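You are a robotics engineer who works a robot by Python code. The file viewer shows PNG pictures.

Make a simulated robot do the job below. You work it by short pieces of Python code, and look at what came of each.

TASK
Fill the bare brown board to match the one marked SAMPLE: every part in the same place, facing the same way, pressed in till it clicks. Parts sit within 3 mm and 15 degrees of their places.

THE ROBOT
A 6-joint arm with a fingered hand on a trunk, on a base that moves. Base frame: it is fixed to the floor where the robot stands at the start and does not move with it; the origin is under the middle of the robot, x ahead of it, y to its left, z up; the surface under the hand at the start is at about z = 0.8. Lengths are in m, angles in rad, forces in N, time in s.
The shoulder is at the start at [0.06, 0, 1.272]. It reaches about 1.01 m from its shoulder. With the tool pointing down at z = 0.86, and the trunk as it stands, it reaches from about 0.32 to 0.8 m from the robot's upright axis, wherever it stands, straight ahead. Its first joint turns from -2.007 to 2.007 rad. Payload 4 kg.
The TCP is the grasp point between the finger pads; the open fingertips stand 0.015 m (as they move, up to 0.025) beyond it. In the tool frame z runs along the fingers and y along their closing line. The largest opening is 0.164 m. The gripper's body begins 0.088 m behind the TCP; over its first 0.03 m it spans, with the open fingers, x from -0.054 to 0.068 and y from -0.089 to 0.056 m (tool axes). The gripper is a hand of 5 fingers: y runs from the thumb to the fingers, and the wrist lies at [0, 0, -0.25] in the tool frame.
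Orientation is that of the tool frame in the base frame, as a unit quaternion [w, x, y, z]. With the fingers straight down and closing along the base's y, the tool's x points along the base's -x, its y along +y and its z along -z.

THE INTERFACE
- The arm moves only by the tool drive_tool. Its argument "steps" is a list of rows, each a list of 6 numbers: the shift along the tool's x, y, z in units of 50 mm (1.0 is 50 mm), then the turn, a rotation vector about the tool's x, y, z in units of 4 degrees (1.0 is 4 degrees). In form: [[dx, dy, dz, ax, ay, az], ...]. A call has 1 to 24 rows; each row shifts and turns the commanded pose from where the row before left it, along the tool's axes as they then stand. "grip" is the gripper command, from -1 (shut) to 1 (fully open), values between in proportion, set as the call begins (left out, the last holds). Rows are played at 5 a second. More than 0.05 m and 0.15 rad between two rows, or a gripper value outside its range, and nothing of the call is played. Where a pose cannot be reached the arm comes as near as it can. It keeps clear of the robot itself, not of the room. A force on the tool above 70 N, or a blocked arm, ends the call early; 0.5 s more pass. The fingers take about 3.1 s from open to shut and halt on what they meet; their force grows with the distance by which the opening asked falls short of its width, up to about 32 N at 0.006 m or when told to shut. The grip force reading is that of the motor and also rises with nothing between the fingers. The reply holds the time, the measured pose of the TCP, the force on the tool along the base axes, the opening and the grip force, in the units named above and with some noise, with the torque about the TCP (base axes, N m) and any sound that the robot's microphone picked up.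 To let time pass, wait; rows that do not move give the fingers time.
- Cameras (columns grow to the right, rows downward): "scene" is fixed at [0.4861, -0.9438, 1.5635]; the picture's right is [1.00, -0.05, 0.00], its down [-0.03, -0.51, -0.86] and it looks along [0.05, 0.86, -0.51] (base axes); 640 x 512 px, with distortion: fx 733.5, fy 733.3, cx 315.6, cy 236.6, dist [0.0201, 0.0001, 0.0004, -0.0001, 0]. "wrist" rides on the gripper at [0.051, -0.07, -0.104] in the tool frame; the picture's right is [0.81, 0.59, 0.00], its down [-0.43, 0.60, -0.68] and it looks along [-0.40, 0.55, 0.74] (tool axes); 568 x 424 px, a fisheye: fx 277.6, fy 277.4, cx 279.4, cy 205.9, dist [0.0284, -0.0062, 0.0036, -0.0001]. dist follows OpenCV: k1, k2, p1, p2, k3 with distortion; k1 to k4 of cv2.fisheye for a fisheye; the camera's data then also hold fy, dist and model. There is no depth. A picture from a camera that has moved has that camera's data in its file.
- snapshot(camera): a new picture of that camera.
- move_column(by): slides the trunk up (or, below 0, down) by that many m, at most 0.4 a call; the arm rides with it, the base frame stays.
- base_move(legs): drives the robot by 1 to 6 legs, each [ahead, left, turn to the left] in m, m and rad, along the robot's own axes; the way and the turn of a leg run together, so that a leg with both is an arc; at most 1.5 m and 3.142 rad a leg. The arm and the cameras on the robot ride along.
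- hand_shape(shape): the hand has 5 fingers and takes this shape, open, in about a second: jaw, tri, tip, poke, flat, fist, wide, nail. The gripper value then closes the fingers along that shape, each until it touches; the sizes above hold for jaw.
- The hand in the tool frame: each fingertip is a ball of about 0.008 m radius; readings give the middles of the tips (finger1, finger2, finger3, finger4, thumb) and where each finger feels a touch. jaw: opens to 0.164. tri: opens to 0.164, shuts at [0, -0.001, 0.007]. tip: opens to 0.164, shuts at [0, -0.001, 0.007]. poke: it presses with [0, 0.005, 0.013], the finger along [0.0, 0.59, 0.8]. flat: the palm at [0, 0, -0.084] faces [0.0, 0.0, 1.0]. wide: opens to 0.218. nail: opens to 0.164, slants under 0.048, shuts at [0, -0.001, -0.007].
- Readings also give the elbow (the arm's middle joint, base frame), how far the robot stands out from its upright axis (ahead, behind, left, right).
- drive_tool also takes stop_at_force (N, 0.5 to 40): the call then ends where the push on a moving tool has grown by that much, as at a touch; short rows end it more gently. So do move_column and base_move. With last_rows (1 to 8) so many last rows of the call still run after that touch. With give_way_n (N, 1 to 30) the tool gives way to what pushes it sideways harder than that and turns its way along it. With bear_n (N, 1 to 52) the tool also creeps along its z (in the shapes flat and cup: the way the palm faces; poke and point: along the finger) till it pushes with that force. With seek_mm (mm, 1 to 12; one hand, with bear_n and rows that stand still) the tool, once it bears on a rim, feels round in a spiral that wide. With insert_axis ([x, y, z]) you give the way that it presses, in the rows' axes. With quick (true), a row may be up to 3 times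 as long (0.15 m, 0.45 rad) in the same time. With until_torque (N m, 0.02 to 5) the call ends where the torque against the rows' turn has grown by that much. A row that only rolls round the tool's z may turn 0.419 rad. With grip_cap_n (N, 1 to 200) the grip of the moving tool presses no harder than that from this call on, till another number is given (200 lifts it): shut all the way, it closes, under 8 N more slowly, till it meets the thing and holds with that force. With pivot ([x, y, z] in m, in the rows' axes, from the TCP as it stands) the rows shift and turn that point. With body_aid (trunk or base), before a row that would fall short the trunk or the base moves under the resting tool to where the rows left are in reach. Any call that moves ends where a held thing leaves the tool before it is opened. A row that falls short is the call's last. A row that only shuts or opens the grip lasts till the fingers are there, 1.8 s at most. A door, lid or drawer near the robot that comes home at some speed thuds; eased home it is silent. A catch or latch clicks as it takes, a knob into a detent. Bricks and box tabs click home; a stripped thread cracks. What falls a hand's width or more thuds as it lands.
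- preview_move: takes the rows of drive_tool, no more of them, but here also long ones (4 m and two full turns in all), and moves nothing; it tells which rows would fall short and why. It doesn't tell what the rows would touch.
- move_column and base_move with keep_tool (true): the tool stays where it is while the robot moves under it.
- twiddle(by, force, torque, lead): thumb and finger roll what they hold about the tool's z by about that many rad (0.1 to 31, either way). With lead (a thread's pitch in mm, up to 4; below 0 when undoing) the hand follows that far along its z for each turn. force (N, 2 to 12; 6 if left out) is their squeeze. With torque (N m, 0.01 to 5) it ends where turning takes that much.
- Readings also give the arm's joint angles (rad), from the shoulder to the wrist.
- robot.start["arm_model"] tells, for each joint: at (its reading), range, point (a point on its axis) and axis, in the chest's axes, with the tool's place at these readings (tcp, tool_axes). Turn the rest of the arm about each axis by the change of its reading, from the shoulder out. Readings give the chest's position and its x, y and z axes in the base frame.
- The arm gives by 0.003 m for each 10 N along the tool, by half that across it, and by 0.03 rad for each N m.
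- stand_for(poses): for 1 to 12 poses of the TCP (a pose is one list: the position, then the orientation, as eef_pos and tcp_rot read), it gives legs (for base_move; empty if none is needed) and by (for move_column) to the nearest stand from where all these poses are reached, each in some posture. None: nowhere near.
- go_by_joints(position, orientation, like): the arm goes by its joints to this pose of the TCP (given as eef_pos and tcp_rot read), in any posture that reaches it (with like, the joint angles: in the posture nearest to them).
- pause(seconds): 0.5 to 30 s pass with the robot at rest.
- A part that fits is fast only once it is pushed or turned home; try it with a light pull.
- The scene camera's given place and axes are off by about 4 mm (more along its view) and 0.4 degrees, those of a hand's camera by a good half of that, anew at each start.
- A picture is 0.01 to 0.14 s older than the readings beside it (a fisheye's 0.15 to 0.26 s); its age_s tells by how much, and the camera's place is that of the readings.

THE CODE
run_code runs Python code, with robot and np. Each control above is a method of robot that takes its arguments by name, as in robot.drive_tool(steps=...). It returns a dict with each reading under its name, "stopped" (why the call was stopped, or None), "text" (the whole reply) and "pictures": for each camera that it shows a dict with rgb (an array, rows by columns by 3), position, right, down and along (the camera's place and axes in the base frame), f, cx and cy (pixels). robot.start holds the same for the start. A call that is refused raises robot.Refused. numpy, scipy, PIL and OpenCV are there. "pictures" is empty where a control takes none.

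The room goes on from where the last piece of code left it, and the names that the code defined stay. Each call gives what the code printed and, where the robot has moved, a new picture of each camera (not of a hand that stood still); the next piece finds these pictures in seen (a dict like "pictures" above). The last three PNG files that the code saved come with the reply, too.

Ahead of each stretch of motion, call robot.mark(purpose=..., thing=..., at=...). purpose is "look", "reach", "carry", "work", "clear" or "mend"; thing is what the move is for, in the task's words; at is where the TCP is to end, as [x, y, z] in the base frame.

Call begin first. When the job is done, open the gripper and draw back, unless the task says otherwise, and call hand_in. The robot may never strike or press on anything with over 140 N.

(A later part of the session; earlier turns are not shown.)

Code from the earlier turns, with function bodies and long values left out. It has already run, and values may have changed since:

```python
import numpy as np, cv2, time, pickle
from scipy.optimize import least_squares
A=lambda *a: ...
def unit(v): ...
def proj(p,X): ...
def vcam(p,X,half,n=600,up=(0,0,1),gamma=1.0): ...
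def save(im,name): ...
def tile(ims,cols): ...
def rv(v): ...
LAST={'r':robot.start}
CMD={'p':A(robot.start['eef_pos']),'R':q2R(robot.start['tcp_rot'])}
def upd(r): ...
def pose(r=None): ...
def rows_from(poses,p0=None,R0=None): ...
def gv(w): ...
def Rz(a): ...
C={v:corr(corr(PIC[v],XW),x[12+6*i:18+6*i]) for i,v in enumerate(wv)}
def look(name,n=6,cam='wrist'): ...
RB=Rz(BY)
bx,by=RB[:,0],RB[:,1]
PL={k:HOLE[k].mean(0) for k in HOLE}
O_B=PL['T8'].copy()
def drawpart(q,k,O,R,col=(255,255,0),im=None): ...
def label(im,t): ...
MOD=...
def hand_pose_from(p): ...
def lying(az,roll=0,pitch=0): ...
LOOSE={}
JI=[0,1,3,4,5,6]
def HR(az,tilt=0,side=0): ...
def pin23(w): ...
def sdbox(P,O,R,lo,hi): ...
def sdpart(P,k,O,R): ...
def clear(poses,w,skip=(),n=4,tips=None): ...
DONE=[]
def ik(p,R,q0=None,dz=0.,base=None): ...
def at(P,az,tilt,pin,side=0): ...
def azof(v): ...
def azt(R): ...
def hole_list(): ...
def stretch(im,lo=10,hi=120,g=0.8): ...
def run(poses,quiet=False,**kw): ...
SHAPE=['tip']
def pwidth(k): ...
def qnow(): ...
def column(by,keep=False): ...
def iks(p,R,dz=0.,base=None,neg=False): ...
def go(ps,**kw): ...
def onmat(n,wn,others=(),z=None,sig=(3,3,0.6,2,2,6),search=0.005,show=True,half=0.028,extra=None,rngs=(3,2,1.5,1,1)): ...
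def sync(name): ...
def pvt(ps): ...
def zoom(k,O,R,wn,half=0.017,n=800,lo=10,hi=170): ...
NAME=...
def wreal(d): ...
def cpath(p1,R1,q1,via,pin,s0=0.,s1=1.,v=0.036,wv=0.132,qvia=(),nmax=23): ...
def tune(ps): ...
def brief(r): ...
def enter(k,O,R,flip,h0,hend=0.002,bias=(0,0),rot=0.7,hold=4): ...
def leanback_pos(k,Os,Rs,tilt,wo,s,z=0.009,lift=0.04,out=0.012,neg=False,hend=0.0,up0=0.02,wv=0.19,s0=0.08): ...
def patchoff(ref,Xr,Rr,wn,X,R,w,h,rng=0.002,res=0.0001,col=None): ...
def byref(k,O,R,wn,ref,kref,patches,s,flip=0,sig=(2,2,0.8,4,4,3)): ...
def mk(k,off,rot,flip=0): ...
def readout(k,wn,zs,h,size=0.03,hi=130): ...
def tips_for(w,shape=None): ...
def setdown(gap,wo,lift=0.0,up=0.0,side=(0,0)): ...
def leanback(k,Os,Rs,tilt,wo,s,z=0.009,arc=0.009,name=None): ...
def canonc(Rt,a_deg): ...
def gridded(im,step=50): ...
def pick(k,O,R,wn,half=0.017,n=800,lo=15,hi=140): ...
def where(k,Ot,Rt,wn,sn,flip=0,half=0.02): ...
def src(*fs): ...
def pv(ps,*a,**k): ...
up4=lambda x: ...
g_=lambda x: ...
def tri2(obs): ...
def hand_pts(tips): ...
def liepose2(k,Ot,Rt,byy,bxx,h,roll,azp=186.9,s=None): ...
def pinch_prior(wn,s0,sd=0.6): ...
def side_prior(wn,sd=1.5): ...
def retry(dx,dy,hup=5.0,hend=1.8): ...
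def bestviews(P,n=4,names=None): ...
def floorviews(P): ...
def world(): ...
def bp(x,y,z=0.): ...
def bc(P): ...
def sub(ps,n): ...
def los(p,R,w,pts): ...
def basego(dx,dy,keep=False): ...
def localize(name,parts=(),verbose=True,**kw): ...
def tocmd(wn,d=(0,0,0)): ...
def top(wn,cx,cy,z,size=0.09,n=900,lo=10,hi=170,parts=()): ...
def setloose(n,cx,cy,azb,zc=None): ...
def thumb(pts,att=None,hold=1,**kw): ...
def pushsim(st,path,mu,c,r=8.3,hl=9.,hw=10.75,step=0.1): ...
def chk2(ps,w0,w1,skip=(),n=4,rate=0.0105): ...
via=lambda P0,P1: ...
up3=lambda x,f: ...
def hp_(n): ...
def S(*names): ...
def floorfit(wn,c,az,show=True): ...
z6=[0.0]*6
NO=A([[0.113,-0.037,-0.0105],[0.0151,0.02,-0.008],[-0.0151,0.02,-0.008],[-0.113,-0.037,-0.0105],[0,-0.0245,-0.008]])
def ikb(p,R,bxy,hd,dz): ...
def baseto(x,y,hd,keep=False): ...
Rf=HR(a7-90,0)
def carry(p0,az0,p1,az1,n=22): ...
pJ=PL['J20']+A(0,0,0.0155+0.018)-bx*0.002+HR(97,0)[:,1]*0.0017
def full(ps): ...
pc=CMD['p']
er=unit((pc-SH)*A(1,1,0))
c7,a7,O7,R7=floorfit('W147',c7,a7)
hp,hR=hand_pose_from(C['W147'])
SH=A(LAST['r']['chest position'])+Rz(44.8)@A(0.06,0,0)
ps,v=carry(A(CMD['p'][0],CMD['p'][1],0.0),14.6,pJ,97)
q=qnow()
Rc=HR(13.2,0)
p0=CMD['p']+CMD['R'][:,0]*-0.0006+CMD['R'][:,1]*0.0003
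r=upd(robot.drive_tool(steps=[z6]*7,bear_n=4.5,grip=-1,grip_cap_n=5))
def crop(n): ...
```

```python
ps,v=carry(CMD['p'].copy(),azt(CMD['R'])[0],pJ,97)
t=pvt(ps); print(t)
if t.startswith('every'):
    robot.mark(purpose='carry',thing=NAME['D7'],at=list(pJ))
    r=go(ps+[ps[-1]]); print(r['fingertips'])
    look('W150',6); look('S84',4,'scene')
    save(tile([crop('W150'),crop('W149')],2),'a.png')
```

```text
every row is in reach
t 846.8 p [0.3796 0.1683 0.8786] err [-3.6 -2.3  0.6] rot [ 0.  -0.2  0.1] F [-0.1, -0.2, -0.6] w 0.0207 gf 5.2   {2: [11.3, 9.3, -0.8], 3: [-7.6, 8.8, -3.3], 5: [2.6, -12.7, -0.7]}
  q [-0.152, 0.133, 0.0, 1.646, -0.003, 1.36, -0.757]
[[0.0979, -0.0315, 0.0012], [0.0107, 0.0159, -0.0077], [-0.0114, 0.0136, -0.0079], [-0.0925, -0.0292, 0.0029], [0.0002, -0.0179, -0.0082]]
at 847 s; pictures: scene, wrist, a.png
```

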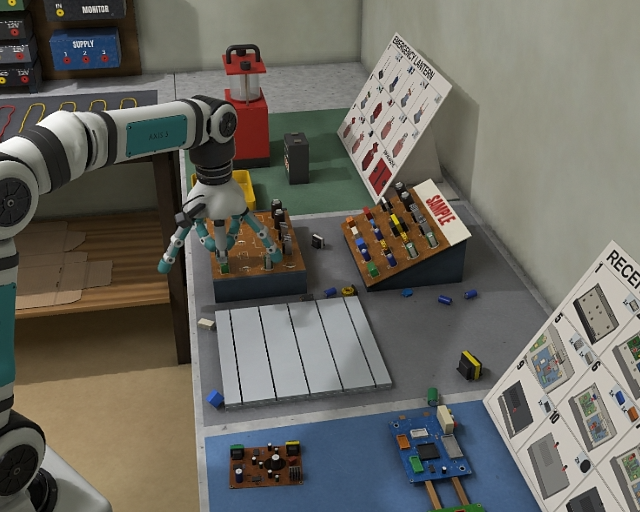

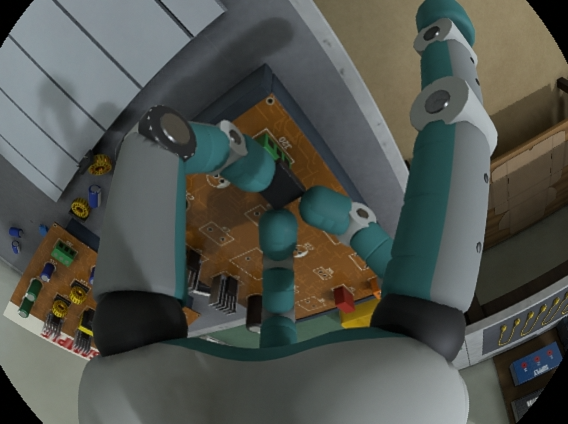

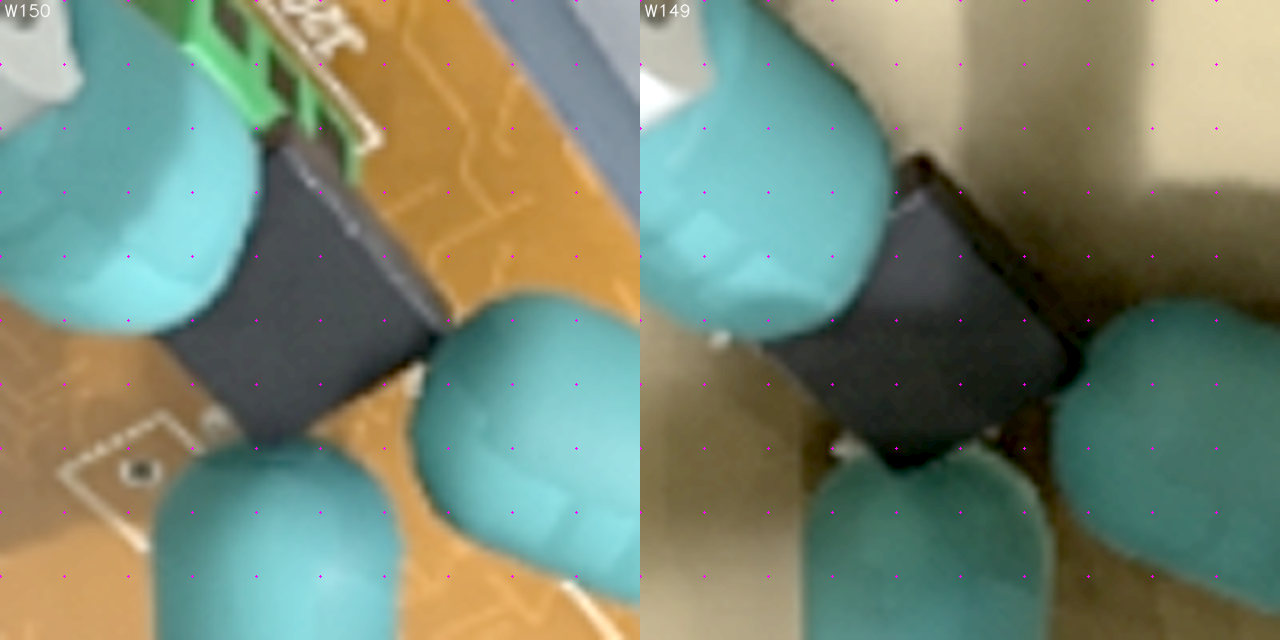

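```python
k='D7'; wn='W150'
hp,hR=hand_pose_from(C[wn]); Rp=lying(187); cen_=hp+hR@A(0.0008,-0.0017,0.001); O=cen_-Rp[:,2]*0.009
localize(wn,[(k,O,Rp)]); hp,hR=hand_pose_from(C[wn]); print('hand-cmd',np.round((hp-CMD['p'])*1e3,1),'hand in board',np.round(RB.T@(hp-PL['J20'])*1e3,1))
# corners of the upper face, read from the crop
uv=A([(283,148),(437,337),(268,449)])/6.4+A(235,140)-0.42
loc=A([(-10.75,18),(10.75,18),(10.75,0)])/1e3
def fn(x):
    Rr=hR@rv(np.radians(x[3:6])); c=hp+hR@(x[:3]/1e3)
    return A([c+Rr@A(s-0.009,y,0) for y,s in loc]),c,Rr
so=least_squares(lambda x:np.r_[(proj(C[wn],fn(x)[0])-uv).ravel()/0.5,(x[1]+1.7)/0.6,x[0]/2,(x[2]+1.5)/2,x[3:]/6],A(0,-1.7,-1.5,0,0,0.))
print(np.round(so.x,1),np.round(so.fun,1)); P3,c,Rr=fn(so.x); print('upper face centre from J20',np.round(RB.T@(c-PL['J20'])*1e3,1))
q=vcam(C[wn],PL['J20']+A(0,0,0.02),0.035,700,gamma=0.7); im=drawpart(q,'J20',PL['J20'],RB)
q2=vcam(C['S84'],PL['J20']+A(0,0,0.02),0.04,700,gamma=0.7); im2=drawpart(q2,'J20',PL['J20'],RB)
save(tile([im,q2['rgb']],2),'a.png')
```

```text
localize: too few
hand-cmd [-3.3 -0.8  1.1] hand in board [-5.4  1.3 34.6]
[ 0.3 -1.  -1.2 -0.8 -4.9 -0.5] [-0.8  0.1  2.7 -0.4 -2.1  0.   1.1  0.1  0.1 -0.1 -0.8 -0.1]
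upper face centre from J20 [-5.7  0.3 35.8]
at 847 s; pictures: a.png
```

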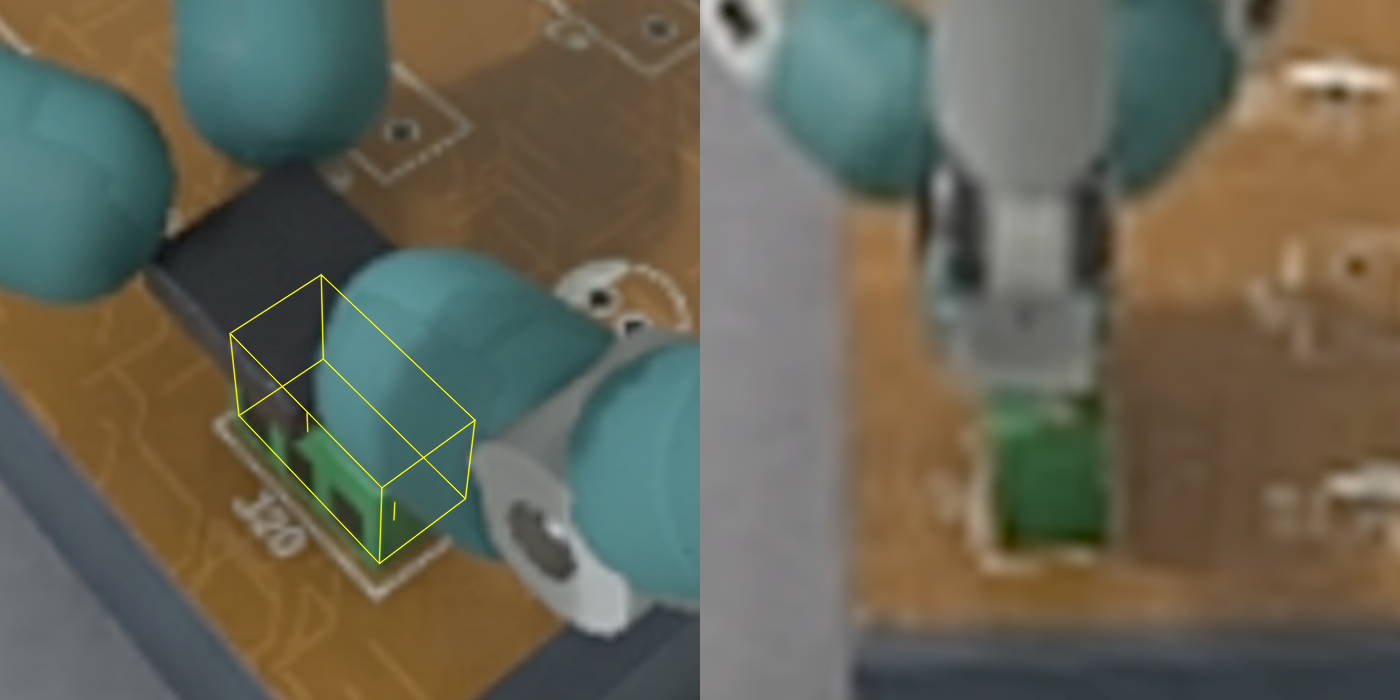

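```python
print(MOD['J20'],MOD['J16'])
HL=hole_list(); print(len(HL),HL[0] if not isinstance(HL,dict) else list(HL.items())[0])
im=cv2.resize(C['W150']['rgb'][60:360,150:400],None,fx=4,fy=4,interpolation=cv2.INTER_CUBIC)
for kk in PL:
    if kk in DONE: continue
    for s in (-1,1):
        X_=PL[kk]+by*s*MOD[kk]['pitch']/2e3; u=(proj(C['W150'],X_[None])[0]-A(150,60)+0.5)*4-0.5
        cv2.drawMarker(im,(int(round(u[0])),int(round(u[1]))),(0,255,255),cv2.MARKER_CROSS,7,1)
save(im,'a.png')
NT2=A(LAST['r']['fingertips'])
for phi in (20,27,35):
    R=HR(97+phi,0); c_=PL['J20']+RB@A(-0.0025,-0.006,0.0155)
    p=c_-R@A(0.0003,-0.001,0.0038)
    print(phi,clear([(p,R)],0.022,n=3,tips=NT2,skip=['bJ20']),clear([(p,R)],0.034,n=2,tips=NO,skip=['bJ20']))
for h in (0,4,8):
    print(h,[clear([(CMD['p']+A(0,0,h/1e3),HR(97+phi,0))],0.022,n=1,tips=NT2,skip=['bJ20'])[0][0] for phi in range(0,31,5)])
```

```text
{'g': [('b', -6.15, 6.15, -12.2, 12.2, 0, 15.5)], 'pitch': np.float64(15.180773886960706)} {'g': [('b', -6.15, 6.15, -8.45, 8.45, 0, 15.5)], 'pitch': np.float64(7.6)}
26 ('C5', array([0.5035, 0.1745, 0.8445]))
20 [(-1.8, 'bC10', 'f4.0', 0), (8.4, 'board', 'f4.0', 0), (26.9, 'bQ4', 'f4.0', 0)] [(16.5, 'bC10', 'f4.1', 0), (19.3, 'board', 'f3.0', 0)]
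27 [(3.8, 'bC10', 'f4.0', 0), (8.4, 'board', 'f4.0', 0), (19.1, 'bQ4', 'f4.0', 0)] [(6.7, 'bQ4', 'f4.0', 0), (19.3, 'bC10', 'f4.1', 0)]
35 [(8.4, 'board', 'f4.0', 0), (13.7, 'bC10', 'f4.1', 0), (14.8, 'bQ4', 'f4.0', 0)] [(-4.9, 'bQ4', 'f4.0', 0), (19.3, 'board', 'f3.0', 0)]
0 [9.7, 5.4, 3.4, 4.1, 7.5, 11.6, 14.0]
4 [11.6, 7.8, 6.0, 6.7, 9.6, 13.3, 14.5]
8 [14.0, 10.7, 9.2, 9.7, 12.1, 15.4, 15.6]
at 847 s; pictures: a.png
```

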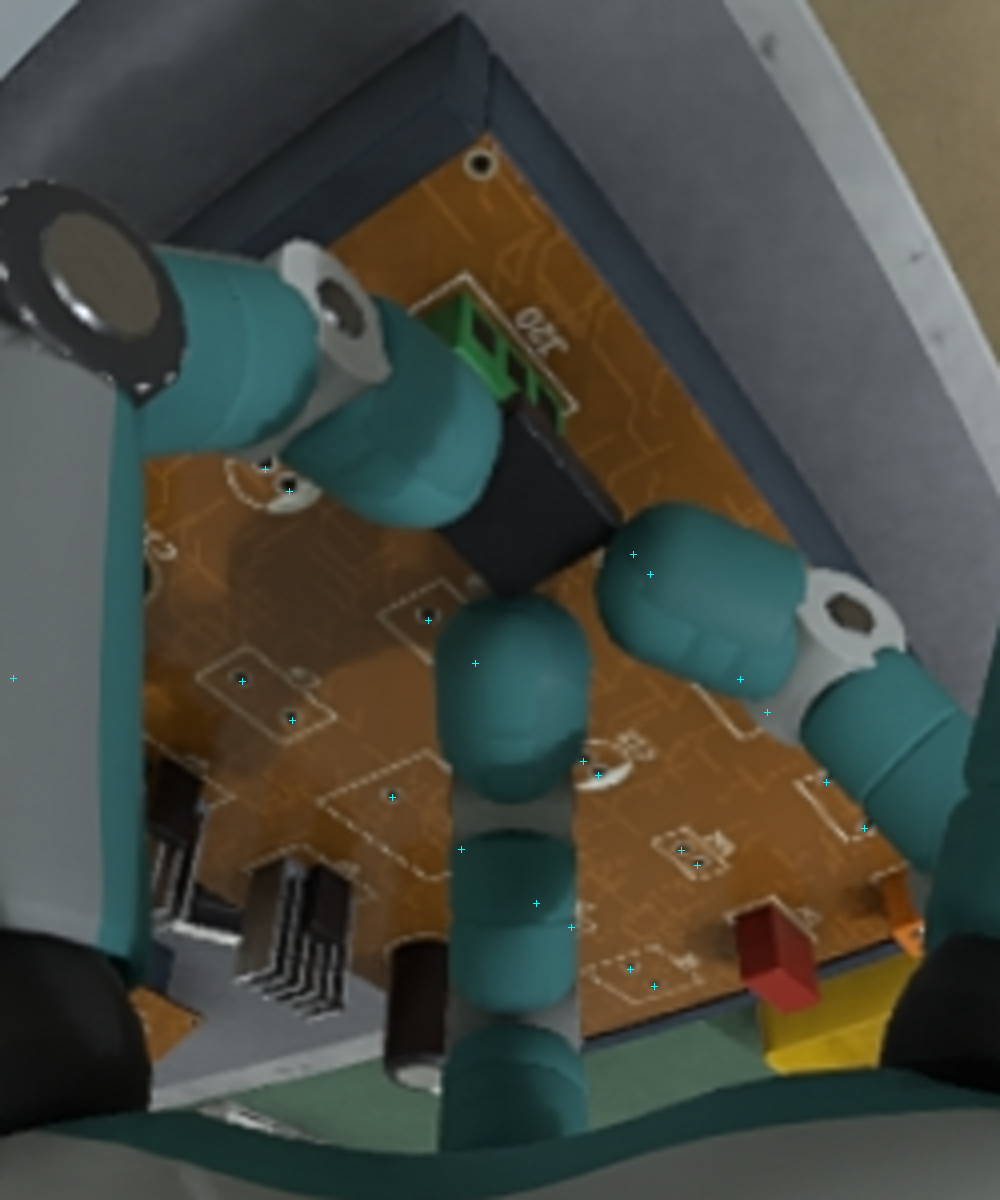

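```python
cT=A(0.0003,-0.001,-0.0012)       # middle of the upper face, tool frame
eh=hp-CMD['p']+RB@A(0.0003,0.0004,0.0004)
c0=CMD['p']+CMD['R']@cT; c1=PL['J20']+RB@A(-0.0023,-0.006,0.0205)-eh
ps=[]
for u,sxy,sz in ((0.2,0.2,-0.05),(0.5,0.5,0.0),(0.8,0.8,0.15),(1,1,0.5),(1,1,0.85),(1,1,1.03)):
    R=HR(97+28*u,0); c_=c0+(c1-c0)*A(sxy,sxy,sz); ps.append((c_-R@cT,R))
print(clear([(p+eh,R) for p,R in ps],0.022,n=3,tips=NT2,skip=['bJ20']),pvt(ps))
if pvt(ps).startswith('every'):
    robot.mark(purpose='carry',thing=NAME['D7'],at=list(ps[-1][0]))
    r=run(ps+[ps[-1]]); print(r['fingertips'],r['moment'])
    look('W151',6); look('S85',4,'scene')
    q=vcam(C['W151'],PL['J20']+A(0,0,0.018),0.028,640,gamma=0.7); im=drawpart(q,'J20',PL['J20'],RB)
    save(tile([crop('W151'),im,vcam(C['S85'],PL['J20']+A(0,0,0.018),0.035,640,gamma=0.7)['rgb']],3),'a.png')
```

```text
[(3.1, 'bC10', 'f4.0', 1), (7.9, 'board', 'f4.0', 5), (18.2, 'bQ4', 'f4.0', 3)] every row is in reach
t 848.2 p [0.3834 0.163  0.8644] err [-3.2 -1.2  2.5] rot [-0.3 -0.3 -0.2] F [-1.0, -1.6, 4.2] w 0.0208 gf 5.1   {2: [10.9, 9.2, -1.3], 3: [-8.1, 9.8, -2.6], 5: [2.2, -12.1, -0.8]}
[[0.0979, -0.0315, 0.0012], [0.0118, 0.0149, -0.0064], [-0.0111, 0.0152, -0.0077], [-0.0925, -0.0292, 0.0029], [0.0002, -0.0179, -0.0082]] [-0.04, 0.01, -0.01]
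at 848 s; pictures: scene, wrist, a.png
```

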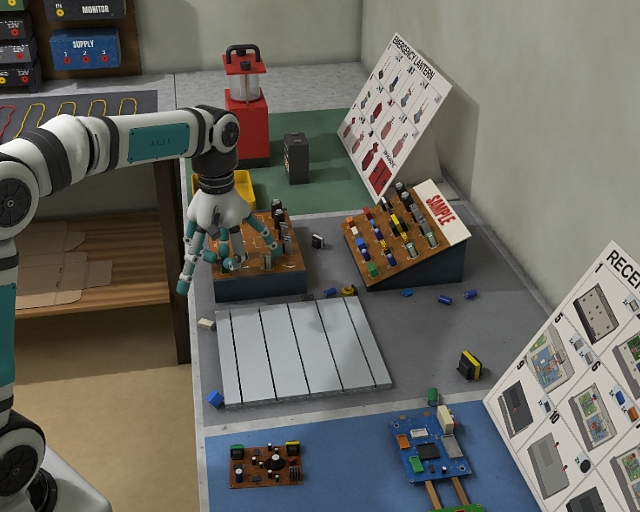

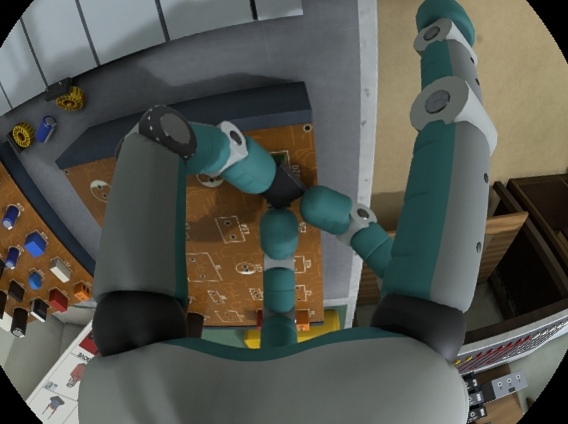

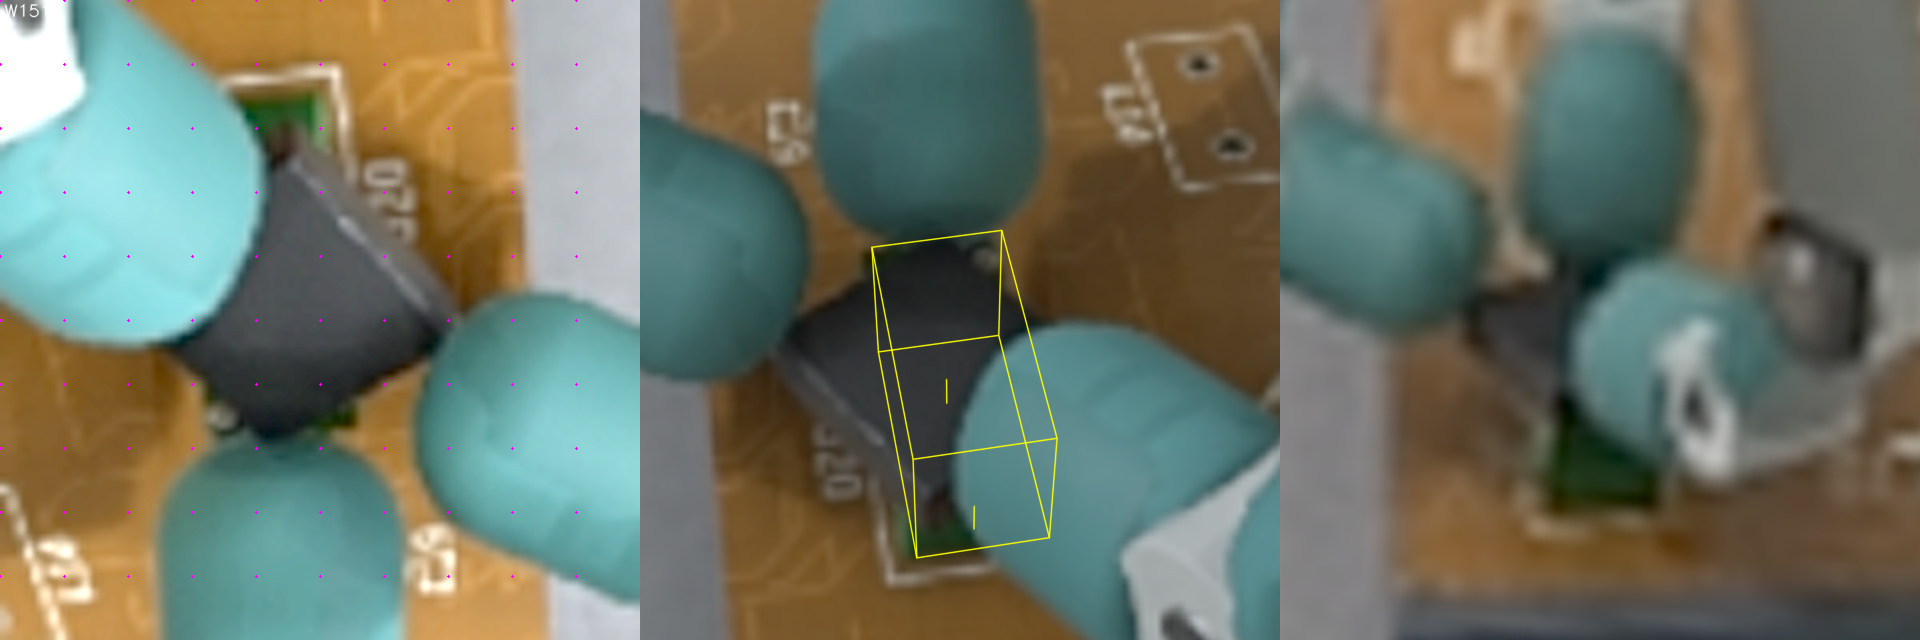

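```python
p0=CMD['p'].copy(); Rc=CMD['R']
ps=[(p0+A(0,0,h/1e3),Rc) for h in (1.2,1.8,2,2.5,5,12,19,19)]
print(pvt(ps))
robot.mark(purpose='clear',thing=NAME['D7'],at=list(ps[-1][0]))
r=run(ps,grip=gv(0.04)); print(r['fingertips'])
look('W152',10); look('S86',6,'scene')
q=vcam(C['W152'],PL['J20']+A(0,0,0.018),0.028,640,gamma=0.7); im=drawpart(q,'J20',PL['J20'],RB)
save(tile([q['rgb'],im,vcam(C['S86'],PL['J20']+A(0,0,0.018),0.035,640,gamma=0.7)['rgb']],3),'a.png')
```

```text
every row is in reach
t 850.2 p [0.3841 0.1622 0.882 ] err [-2.5 -2.   1.1] rot [-0.3 -0.2 -0.2] F [0.3, 0.2, 0.3] w 0.0399 gf 0.0   
[[0.1108, -0.0356, -0.0096], [0.0159, 0.023, -0.0068], [-0.0163, 0.0214, -0.0074], [-0.1073, -0.0349, -0.0061], [-0.0008, -0.0284, -0.008]]
at 850 s; pictures: scene, wrist, a.png
```

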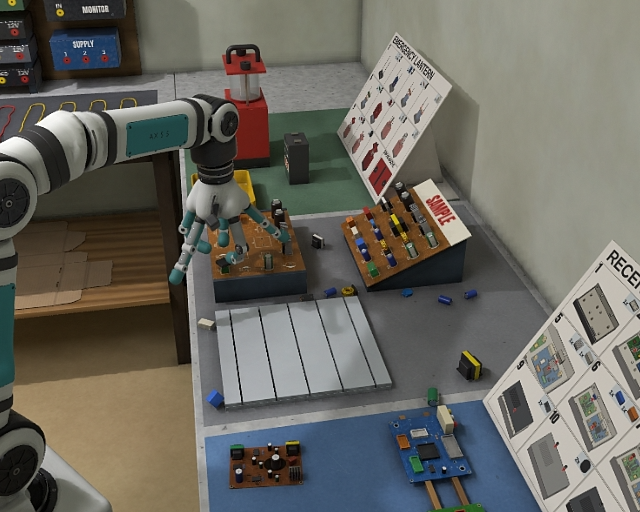

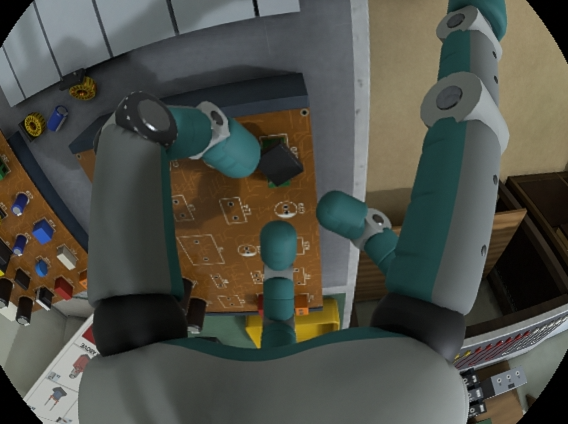

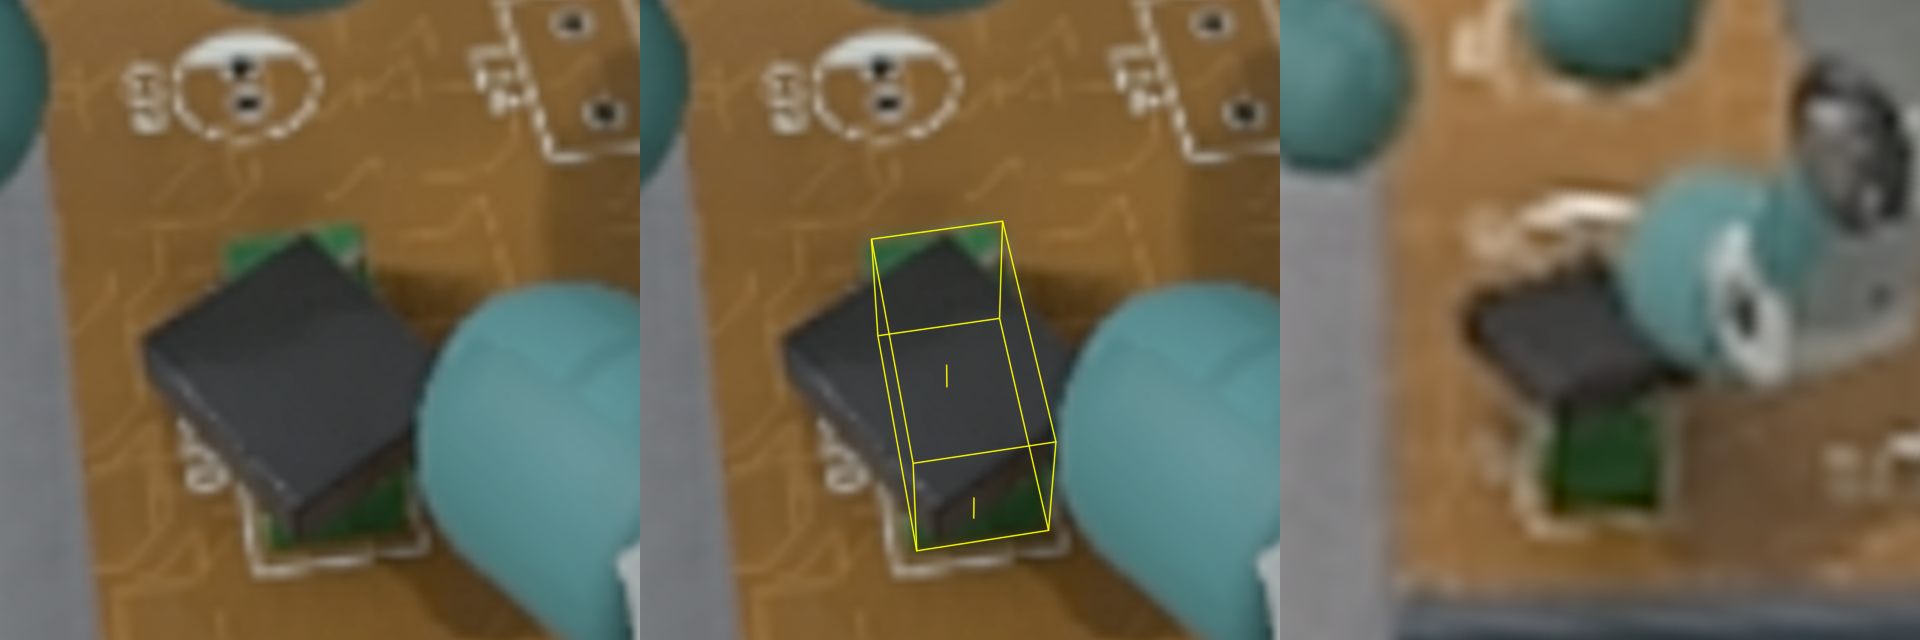

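```python
wn='W152'; Rp=lying(215); cen_=PL['J20']+RB@A(-0.002,-0.005,0.018); O=cen_-Rp[:,2]*0.009
localize(wn,[(k,O,Rp)]); hp,hR=hand_pose_from(C[wn]); print('hand-cmd',np.round((hp-CMD['p'])*1e3,1))
LOOSE['D7']=dict(k='D7',O=O,R=Rp)
onmat('D7',wn,['S86'],sig=(2,2,0.2,0.5,0.5,5),search=0.002)
o=LOOSE['D7']; print(np.round(RB.T@(o['O']+o['R'][:,2]*0.009-PL['J20'])*1e3,1))
SHAPE[0]='tip'
def realtips(d,sq=True,marg=0.):
    x=d/2+0.0068+marg; rho=x/0.5878; y=0.809*rho
    f=(0.092,-0.030,0.004) if sq else (0.112,-0.0365,-0.0105)
    return A([f,[x,y,0.007],[-x,y,0.007],[-f[0],f[1],f[2]],[0,-(rho-(0.010 if sq else 0)),0.007]])
def insC(k,az,tilt,z,h=0.,d=None,side=0,marg=0.002,n=3,extra=()):
    d=d or pwidth(k); out=[]
    for sq in (True,False):
        T=realtips(d,sq,0 if sq else marg); p,R=at(PL[k]+A(0,0,z+h),az,tilt,T[[1,2]].mean(0),side)
        Pp,r_,nm=hand_pts(T); X=p+Pp@R.T; res_=[]
        for j in list(DONE)+list(extra):
            e=(sdpart(X,j,PL[j],RB)-r_)*1e3; res_.append((round(float(e.min()),1),j,nm[int(e.argmin())]))
        e=(sdbox(X,O_B,RB,(-0.1,-0.121,-0.05),(0.064,0.121,0))-r_)*1e3; res_.append((round(float(e.min()),1),'board',nm[int(e.argmin())]))
        out.append(sorted(res_)[:n])
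    return out
for az in (186.9,6.9):
    for tilt in (25,30,35,40,45):
        print(az,tilt,*insC('D7',az,tilt,0.0145))
```

```text
localize n 5 ['L14', 'L9', 'm'] shift mm [1.12 1.69 0.92] rot mrad [-1.2 -4.7  1.8] px med 0.05 max 0.21 pre [-1.8 -1.3 -1.2]
hand-cmd [-3.   0.7  1. ]
D7 centre [0.3835 0.1635 0.8626] moved [-0.5 -0.4  0.1] az -145.8 pitch 0.0 roll -0.1 score 0.53
[-2.6 -5.3 18.1]
186.9 25 [(-8.2, 'C2', 'th.0'), (2.1, 'Q4', 'f1.0'), (6.5, 'board', 'f2.0')] [(-0.1, 'C2', 'th.0'), (6.5, 'board', 'f2.0'), (8.2, 'C11', 'f3.1')]
186.9 30 [(-5.7, 'C2', 'th.0'), (5.1, 'C11', 'f3.1'), (6.2, 'Q4', 'f1.0')] [(3.4, 'C2', 'th.0'), (5.7, 'C11', 'f3.1'), (6.5, 'board', 'f2.0')]
186.9 35 [(-2.5, 'C2', 'th.0'), (2.7, 'C11', 'f3.1'), (6.5, 'board', 'f2.0')] [(3.3, 'C11', 'f3.1'), (6.5, 'board', 'f2.0'), (6.9, 'C2', 'th.0')]
186.9 40 [(-0.1, 'C11', 'f3.1'), (0.6, 'C2', 'th.0'), (6.5, 'board', 'f2.0')] [(0.8, 'C11', 'f3.1'), (6.5, 'board', 'f2.0'), (11.0, 'C2', 'th.0')]
186.9 45 [(-3.2, 'C11', 'f3.1'), (3.5, 'C2', 'th.0'), (6.5, 'board', 'f2.0')] [(-2.3, 'C11', 'f3.1'), (6.5, 'board', 'f2.0'), (13.9, 'J16', 'f3.2')]
6.9 25 [(-3.1, 'C1', 'f2.1'), (-0.4, 'Q3', 'f3.1'), (6.5, 'board', 'f2.0')] [(-3.3, 'C1', 'f2.1'), (0.1, 'Q3', 'f3.1'), (6.5, 'board', 'f2.0')]
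6.9 30 [(-5.1, 'C1', 'f2.1'), (-3.4, 'Q3', 'f3.1'), (6.5, 'board', 'f2.0')] [(-5.8, 'C1', 'f2.1'), (-3.1, 'Q3', 'f3.1'), (6.5, 'board', 'f2.0')]
6.9 35 [(-8.2, 'C1', 'f2.1'), (-5.9, 'Q3', 'f3.1'), (6.5, 'board', 'f2.0')] [(-7.6, 'C1', 'f2.1'), (-6.1, 'Q3', 'f3.1'), (6.5, 'board', 'f2.0')]
6.9 40 [(-10.5, 'C1', 'f2.1'), (-8.5, 'Q3', 'f3.1'), (6.5, 'board', 'f2.0')] [(-10.7, 'C1', 'f2.1'), (-8.1, 'Q3', 'f3.1'), (6.5, 'board', 'f2.0')]
6.9 45 [(-10.3, 'Q3', 'f3.1'), (-10.1, 'C1', 'f2.1'), (6.5, 'board', 'f2.0')] [(-11.3, 'C1', 'f2.1'), (-11.1, 'Q3', 'f3.1'), (6.5, 'board', 'f2.0')]
at 850 s; pictures: a.png
```

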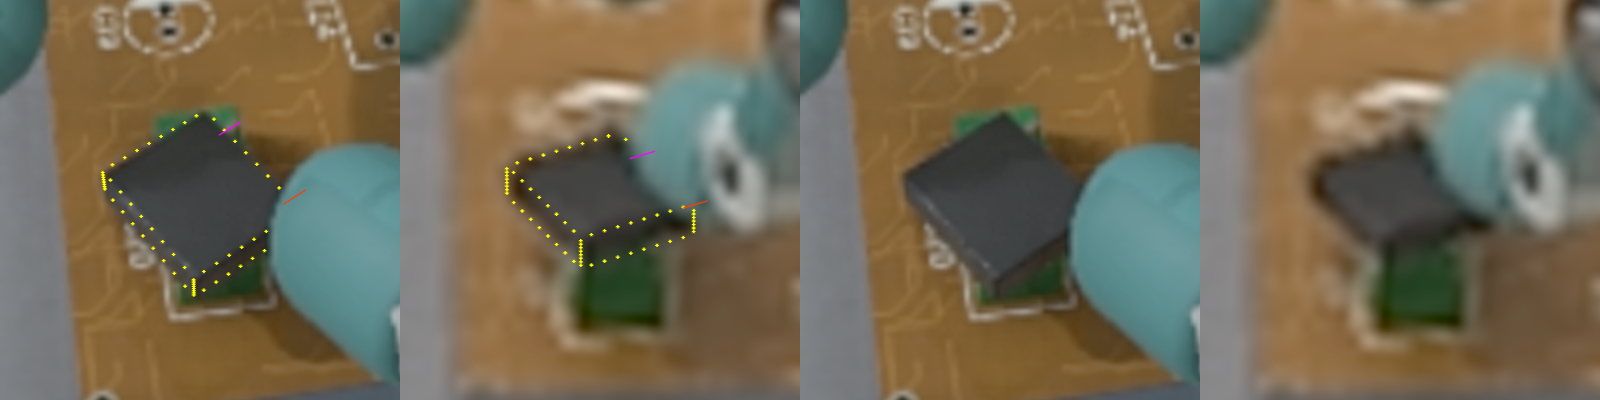

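```python
o=LOOSE['D7']; s7=0.0143; wo=wreal(0.0215+0.006); print(wo)
Pp=o['O']+o['R'][:,2]*s7; azs=azof(o['R'][:,2])+180
pb,Rb=at(Pp,azs,-50,pin23(wo)); pi_,Ri=at(PL['D7']+A(0,0,s7),186.9,40,pin23(wreal(0.0215)))
print(clear([(pb,Rb)],wo,n=5)); print(clear([at(Pp,azs,-50,realtips(0.0215)[[1,2]].mean(0))],wo,n=4,tips=realtips(0.0215),skip=['D7']))
for dz in (0.2,0.3,0.4,0.45,0.55):
    print(dz,[ (None if q is None else np.round(q[JI],2).tolist(),round(float(m),2)) for q,m in (iks(pb,Rb,dz,neg=False),iks(pb,Rb,dz,neg=True),iks(pi_,Ri,dz,neg=False),iks(pi_,Ri,dz,neg=True))])
print(np.round(qnow(),2))
```

```text
0.05324123851650221
[(1.6, 'D7', 'f2.0', 0), (2.8, 'bJ20', 'f2.0', 0), (2.9, 'plate', 'f4.0', 0), (7.5, 'table', 'th.0', 0), (10.1, 'board', 'f2.0', 0)]
[(1.5, 'bJ20', 'f2.0', 0), (1.5, 'plate', 'f4.0', 0), (2.5, 'board', 'th.0', 0), (16.0, 'table', 'f4.0', 0)]
0.2 [([-0.38, 0.19, 2.58, -2.29, 0.59, 2.78], -0.01), ([-0.38, 0.19, 2.58, 0.85, -0.59, -0.36], -0.01), ([-0.4, 0.59, 1.69, -0.97, 0.75, -1.38], 0.67), ([-0.4, 0.59, 1.69, 2.17, -0.75, 1.76], 0.67)]
0.3 [([-0.38, 0.57, 2.51, -2.53, 0.81, 3.09], -0.09), ([-0.38, 0.57, 2.51, 0.61, -0.81, -0.05], 0.06), ([-0.4, 0.77, 1.68, -1.15, 0.66, -1.14], 0.75), ([-0.4, 0.77, 1.68, 1.99, -0.66, 2.0], 0.75)]
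0.4 [([-0.38, 0.92, 2.35, -2.62, 0.99, -3.05], -0.05), ([-0.38, 0.92, 2.35, 0.52, -0.99, 0.09], 0.21), ([-0.4, 0.98, 1.61, -1.33, 0.62, -0.92], 0.8), ([-0.4, 0.98, 1.61, 1.81, -0.62, 2.22], 0.78)]
0.45 [([-0.38, 1.08, 2.25, -2.64, 1.04, -3.02], -0.02), ([-0.38, 1.09, 2.25, 0.5, -1.04, 0.12], 0.31), ([-0.4, 1.1, 1.54, -1.4, 0.6, -0.83], 0.81), ([-0.4, 1.1, 1.54, 1.74, -0.61, 2.31], 0.69)]
0.55 [([-0.38, 1.38, 2.01, -2.66, 1.09, -2.99], 0.02), ([-0.38, 1.38, 2.01, 0.49, -1.09, 0.16], 0.32), ([-0.4, 1.35, 1.35, -1.49, 0.6, -0.73], 0.82), ([-0.4, 1.35, 1.35, 1.65, -0.6, 2.41], 0.59)]
[-0.13  0.14  0.    1.63  0.    1.37 -1.26]
at 850 s; pictures: none, as the robot has not moved
```

```python
sync('W152')
robot.mark(purpose='reach',thing=NAME['D7'],at=list(CMD['p']+A(0,0,0.05)))
r=column(0.05)
r=upd(robot.hand_shape(shape='tip')); SHAPE[0]='tip'
r=column(0.4,keep=True); print(r['joint angles'],r['fingertips'])
look('W153',10); look('S87',6,'scene'); o=LOOSE['D7']; localize('W153',[(k,o['O'],o['R'])]); hp,hR=hand_pose_from(C['W153']); print('hand-cmd',np.round((hp-CMD['p'])*1e3,1)); sync('W153')
onmat('D7','W153',['W152'],sig=(1,1,0.2,0.5,0.5,3),search=0.001); print(np.round(RB.T@(o['O']+o['R'][:,2]*0.009-PL['J20'])*1e3,1))
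```

```text
t 851.4 p [0.3825 0.165  0.932 ] err [-1.1  0.1  0.2] rot [-0.3 -0.2 -0.2] F [-1.0, -0.8, 1.0] w 0.0402 gf 0.0   
  chest [0.0465, -0.2678, 0.8798]
t 858.9 p [0.3826 0.1649 0.9318] err [-1.  0. -0.] rot [-0.3 -0.2 -0.2] F [-0.1, -0.2, -0.9] w 0.1628 gf 0.1   
  chest [0.0475, -0.2672, 1.2807]
[-0.141, 0.717, 0.0, 1.934, -0.01, 0.492, -1.243] [[0.1127, -0.0377, -0.0097], [0.0533, 0.0725, 0.0067], [-0.052, 0.0737, 0.006], [-0.1132, -0.0358, -0.0113], [0.0005, -0.09, 0.0062]]
localize n 7 ['C15', 'C19', 'L14', 'L9', 'm'] shift mm [-0.7  -0.62  1.55] rot mrad [ 3.3 -5.5  1.1] px med 0.08 max 0.32 
hand-cmd [-0.3  0.  -0.1]
D7 centre [0.3834 0.1633 0.8626] moved [-0.  -0.2  0. ] az -145.6 pitch 0.0 roll -0.2 score 0.49
[-2.6 -5.5 18.1]
at 859 s; pictures: scene, wrist, a.png
```

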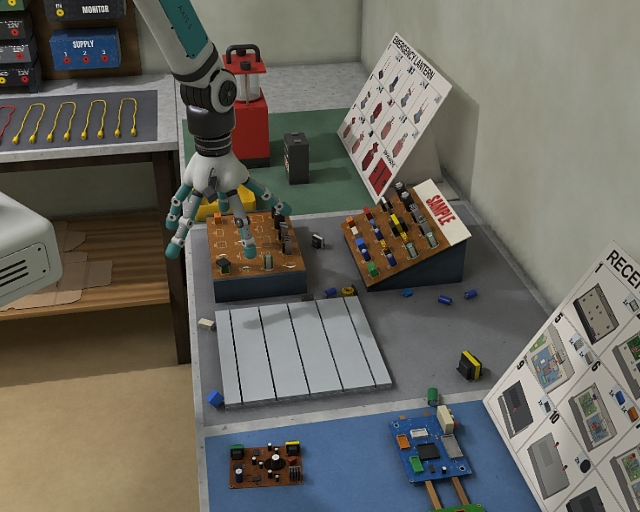

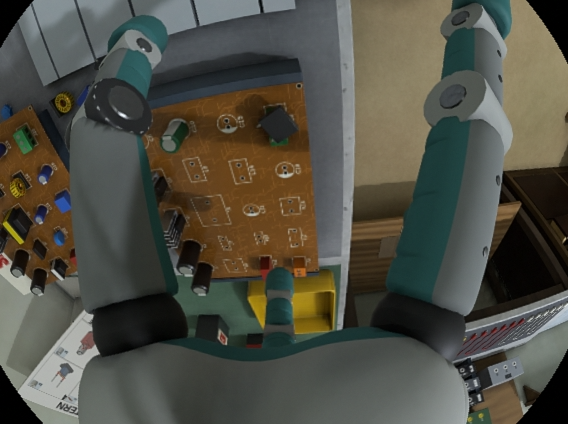

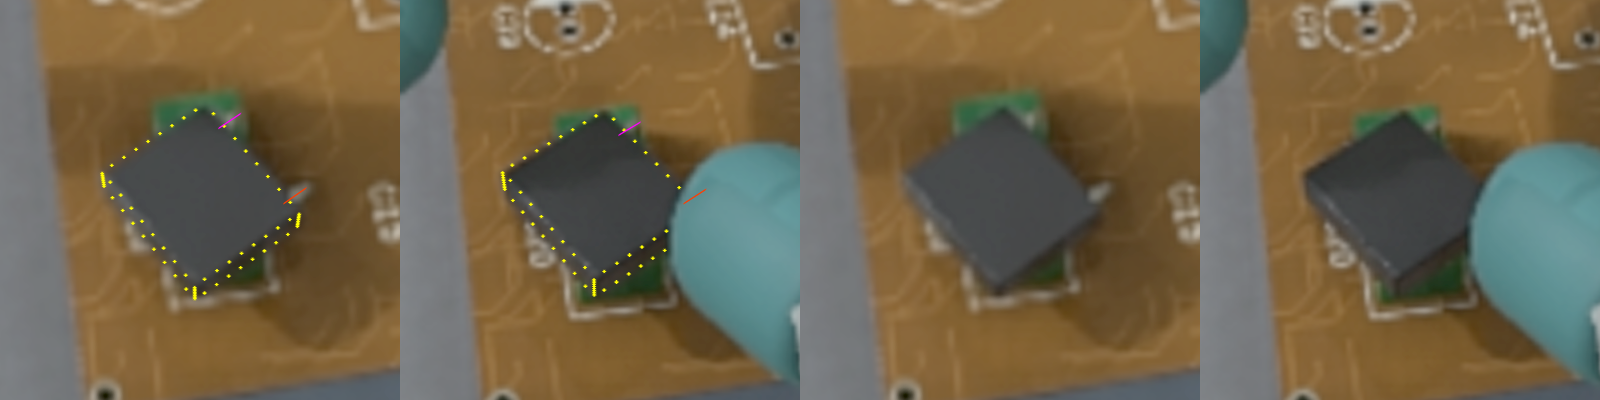

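```python
wo=0.056; pin=pin23(wo); Pp=o['O']+o['R'][:,2]*s7; azs=azof(o['R'][:,2])+180
pb,Rb=at(Pp+A(0,0,0.014),azs,-50,pin); qb,mb=iks(pb,Rb,neg=True); print(np.round(qb,2),mb)
P0=CMD['p']+CMD['R']@pin
ps=cpath(pb,Rb,qb,[(0.55,Pp+A(0,0,0.05)-bx*0.012),(0.85,Pp+A(0,0,0.024)-bx*0.003)],pin,s0=0.0,s1=0.92,wv=0.12)
print(len(ps),chk2(ps,0.163,wo,n=5))
ps2=tune(ps)
if ps2 is not None: print(chk2(ps2,0.163,wo,n=5))
```

```text
[-0.39  1.05  0.    2.28  0.5  -1.04  0.12] 0.2817263615815886
17 [(7.5, 'D7', 'f3.0', 16), (11.9, 'bJ20', 'f2.0', 16), (14.5, 'board', 'th.0', 16), (16.1, 'plate', 'f4.0', 16), (32.5, 'table', 'th.0', 14)]
  crossing band -0.5 0.25 4
[(7.5, 'D7', 'f3.0', 16), (11.9, 'bJ20', 'f2.0', 16), (14.5, 'board', 'th.0', 16), (16.1, 'plate', 'f4.0', 16), (32.5, 'table', 'th.0', 14)]
at 859 s; pictures: scene, wrist
```

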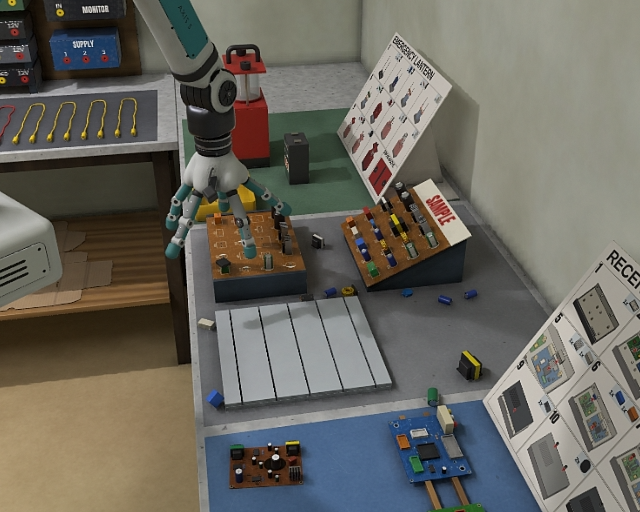

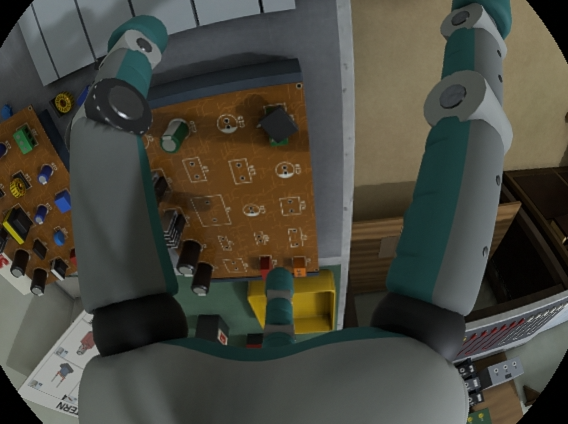

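```python
robot.mark(purpose='reach',thing=NAME['D7'],at=list(pb))
r=go(ps2+[ps2[-1]],grip=gv(wo)); print(r['fingertips'])
look('W154',10); look('S88',6,'scene'); localize('W154',[(k,o['O'],o['R'])]); hp,hR=hand_pose_from(C['W154']); print('hand-cmd',np.round((hp-CMD['p'])*1e3,1))
print('tips in part',np.round((hp+A(r['fingertips'])[[1,2]]@hR.T-o['O'])@o['R']*1e3,1).tolist())
q,im=zoom(k,o['O'],o['R'],'W154',half=0.03,n=640,lo=10,hi=190); q2,im2=zoom(k,o['O'],o['R'],'S88',half=0.045,n=640,lo=10,hi=200)
save(tile([q['rgb'],im,im2],3),'a.png')
```

```text
t 862.9 p [0.3585 0.1456 0.8583] err [-0.7 -1.1 -0.5] rot [ 0.1 -0.2 -0.1] F [0.6, -0.6, -0.4] w 0.0556 gf 0.0   
  q [-0.386, 1.044, 0.0, 2.293, 0.503, -1.047, 0.124]
[[0.1113, -0.0361, -0.0087], [0.0211, 0.0291, 0.0072], [-0.0214, 0.0288, 0.006], [-0.111, -0.0361, -0.0093], [0.0002, -0.0362, 0.0069]]
localize: too few
hand-cmd [-1.1 -1.2  0.1]
tips in part [[14.1, 20.6, 15.8], [14.5, -21.9, 17.0]]
at 863 s; pictures: scene, wrist, a.png
```

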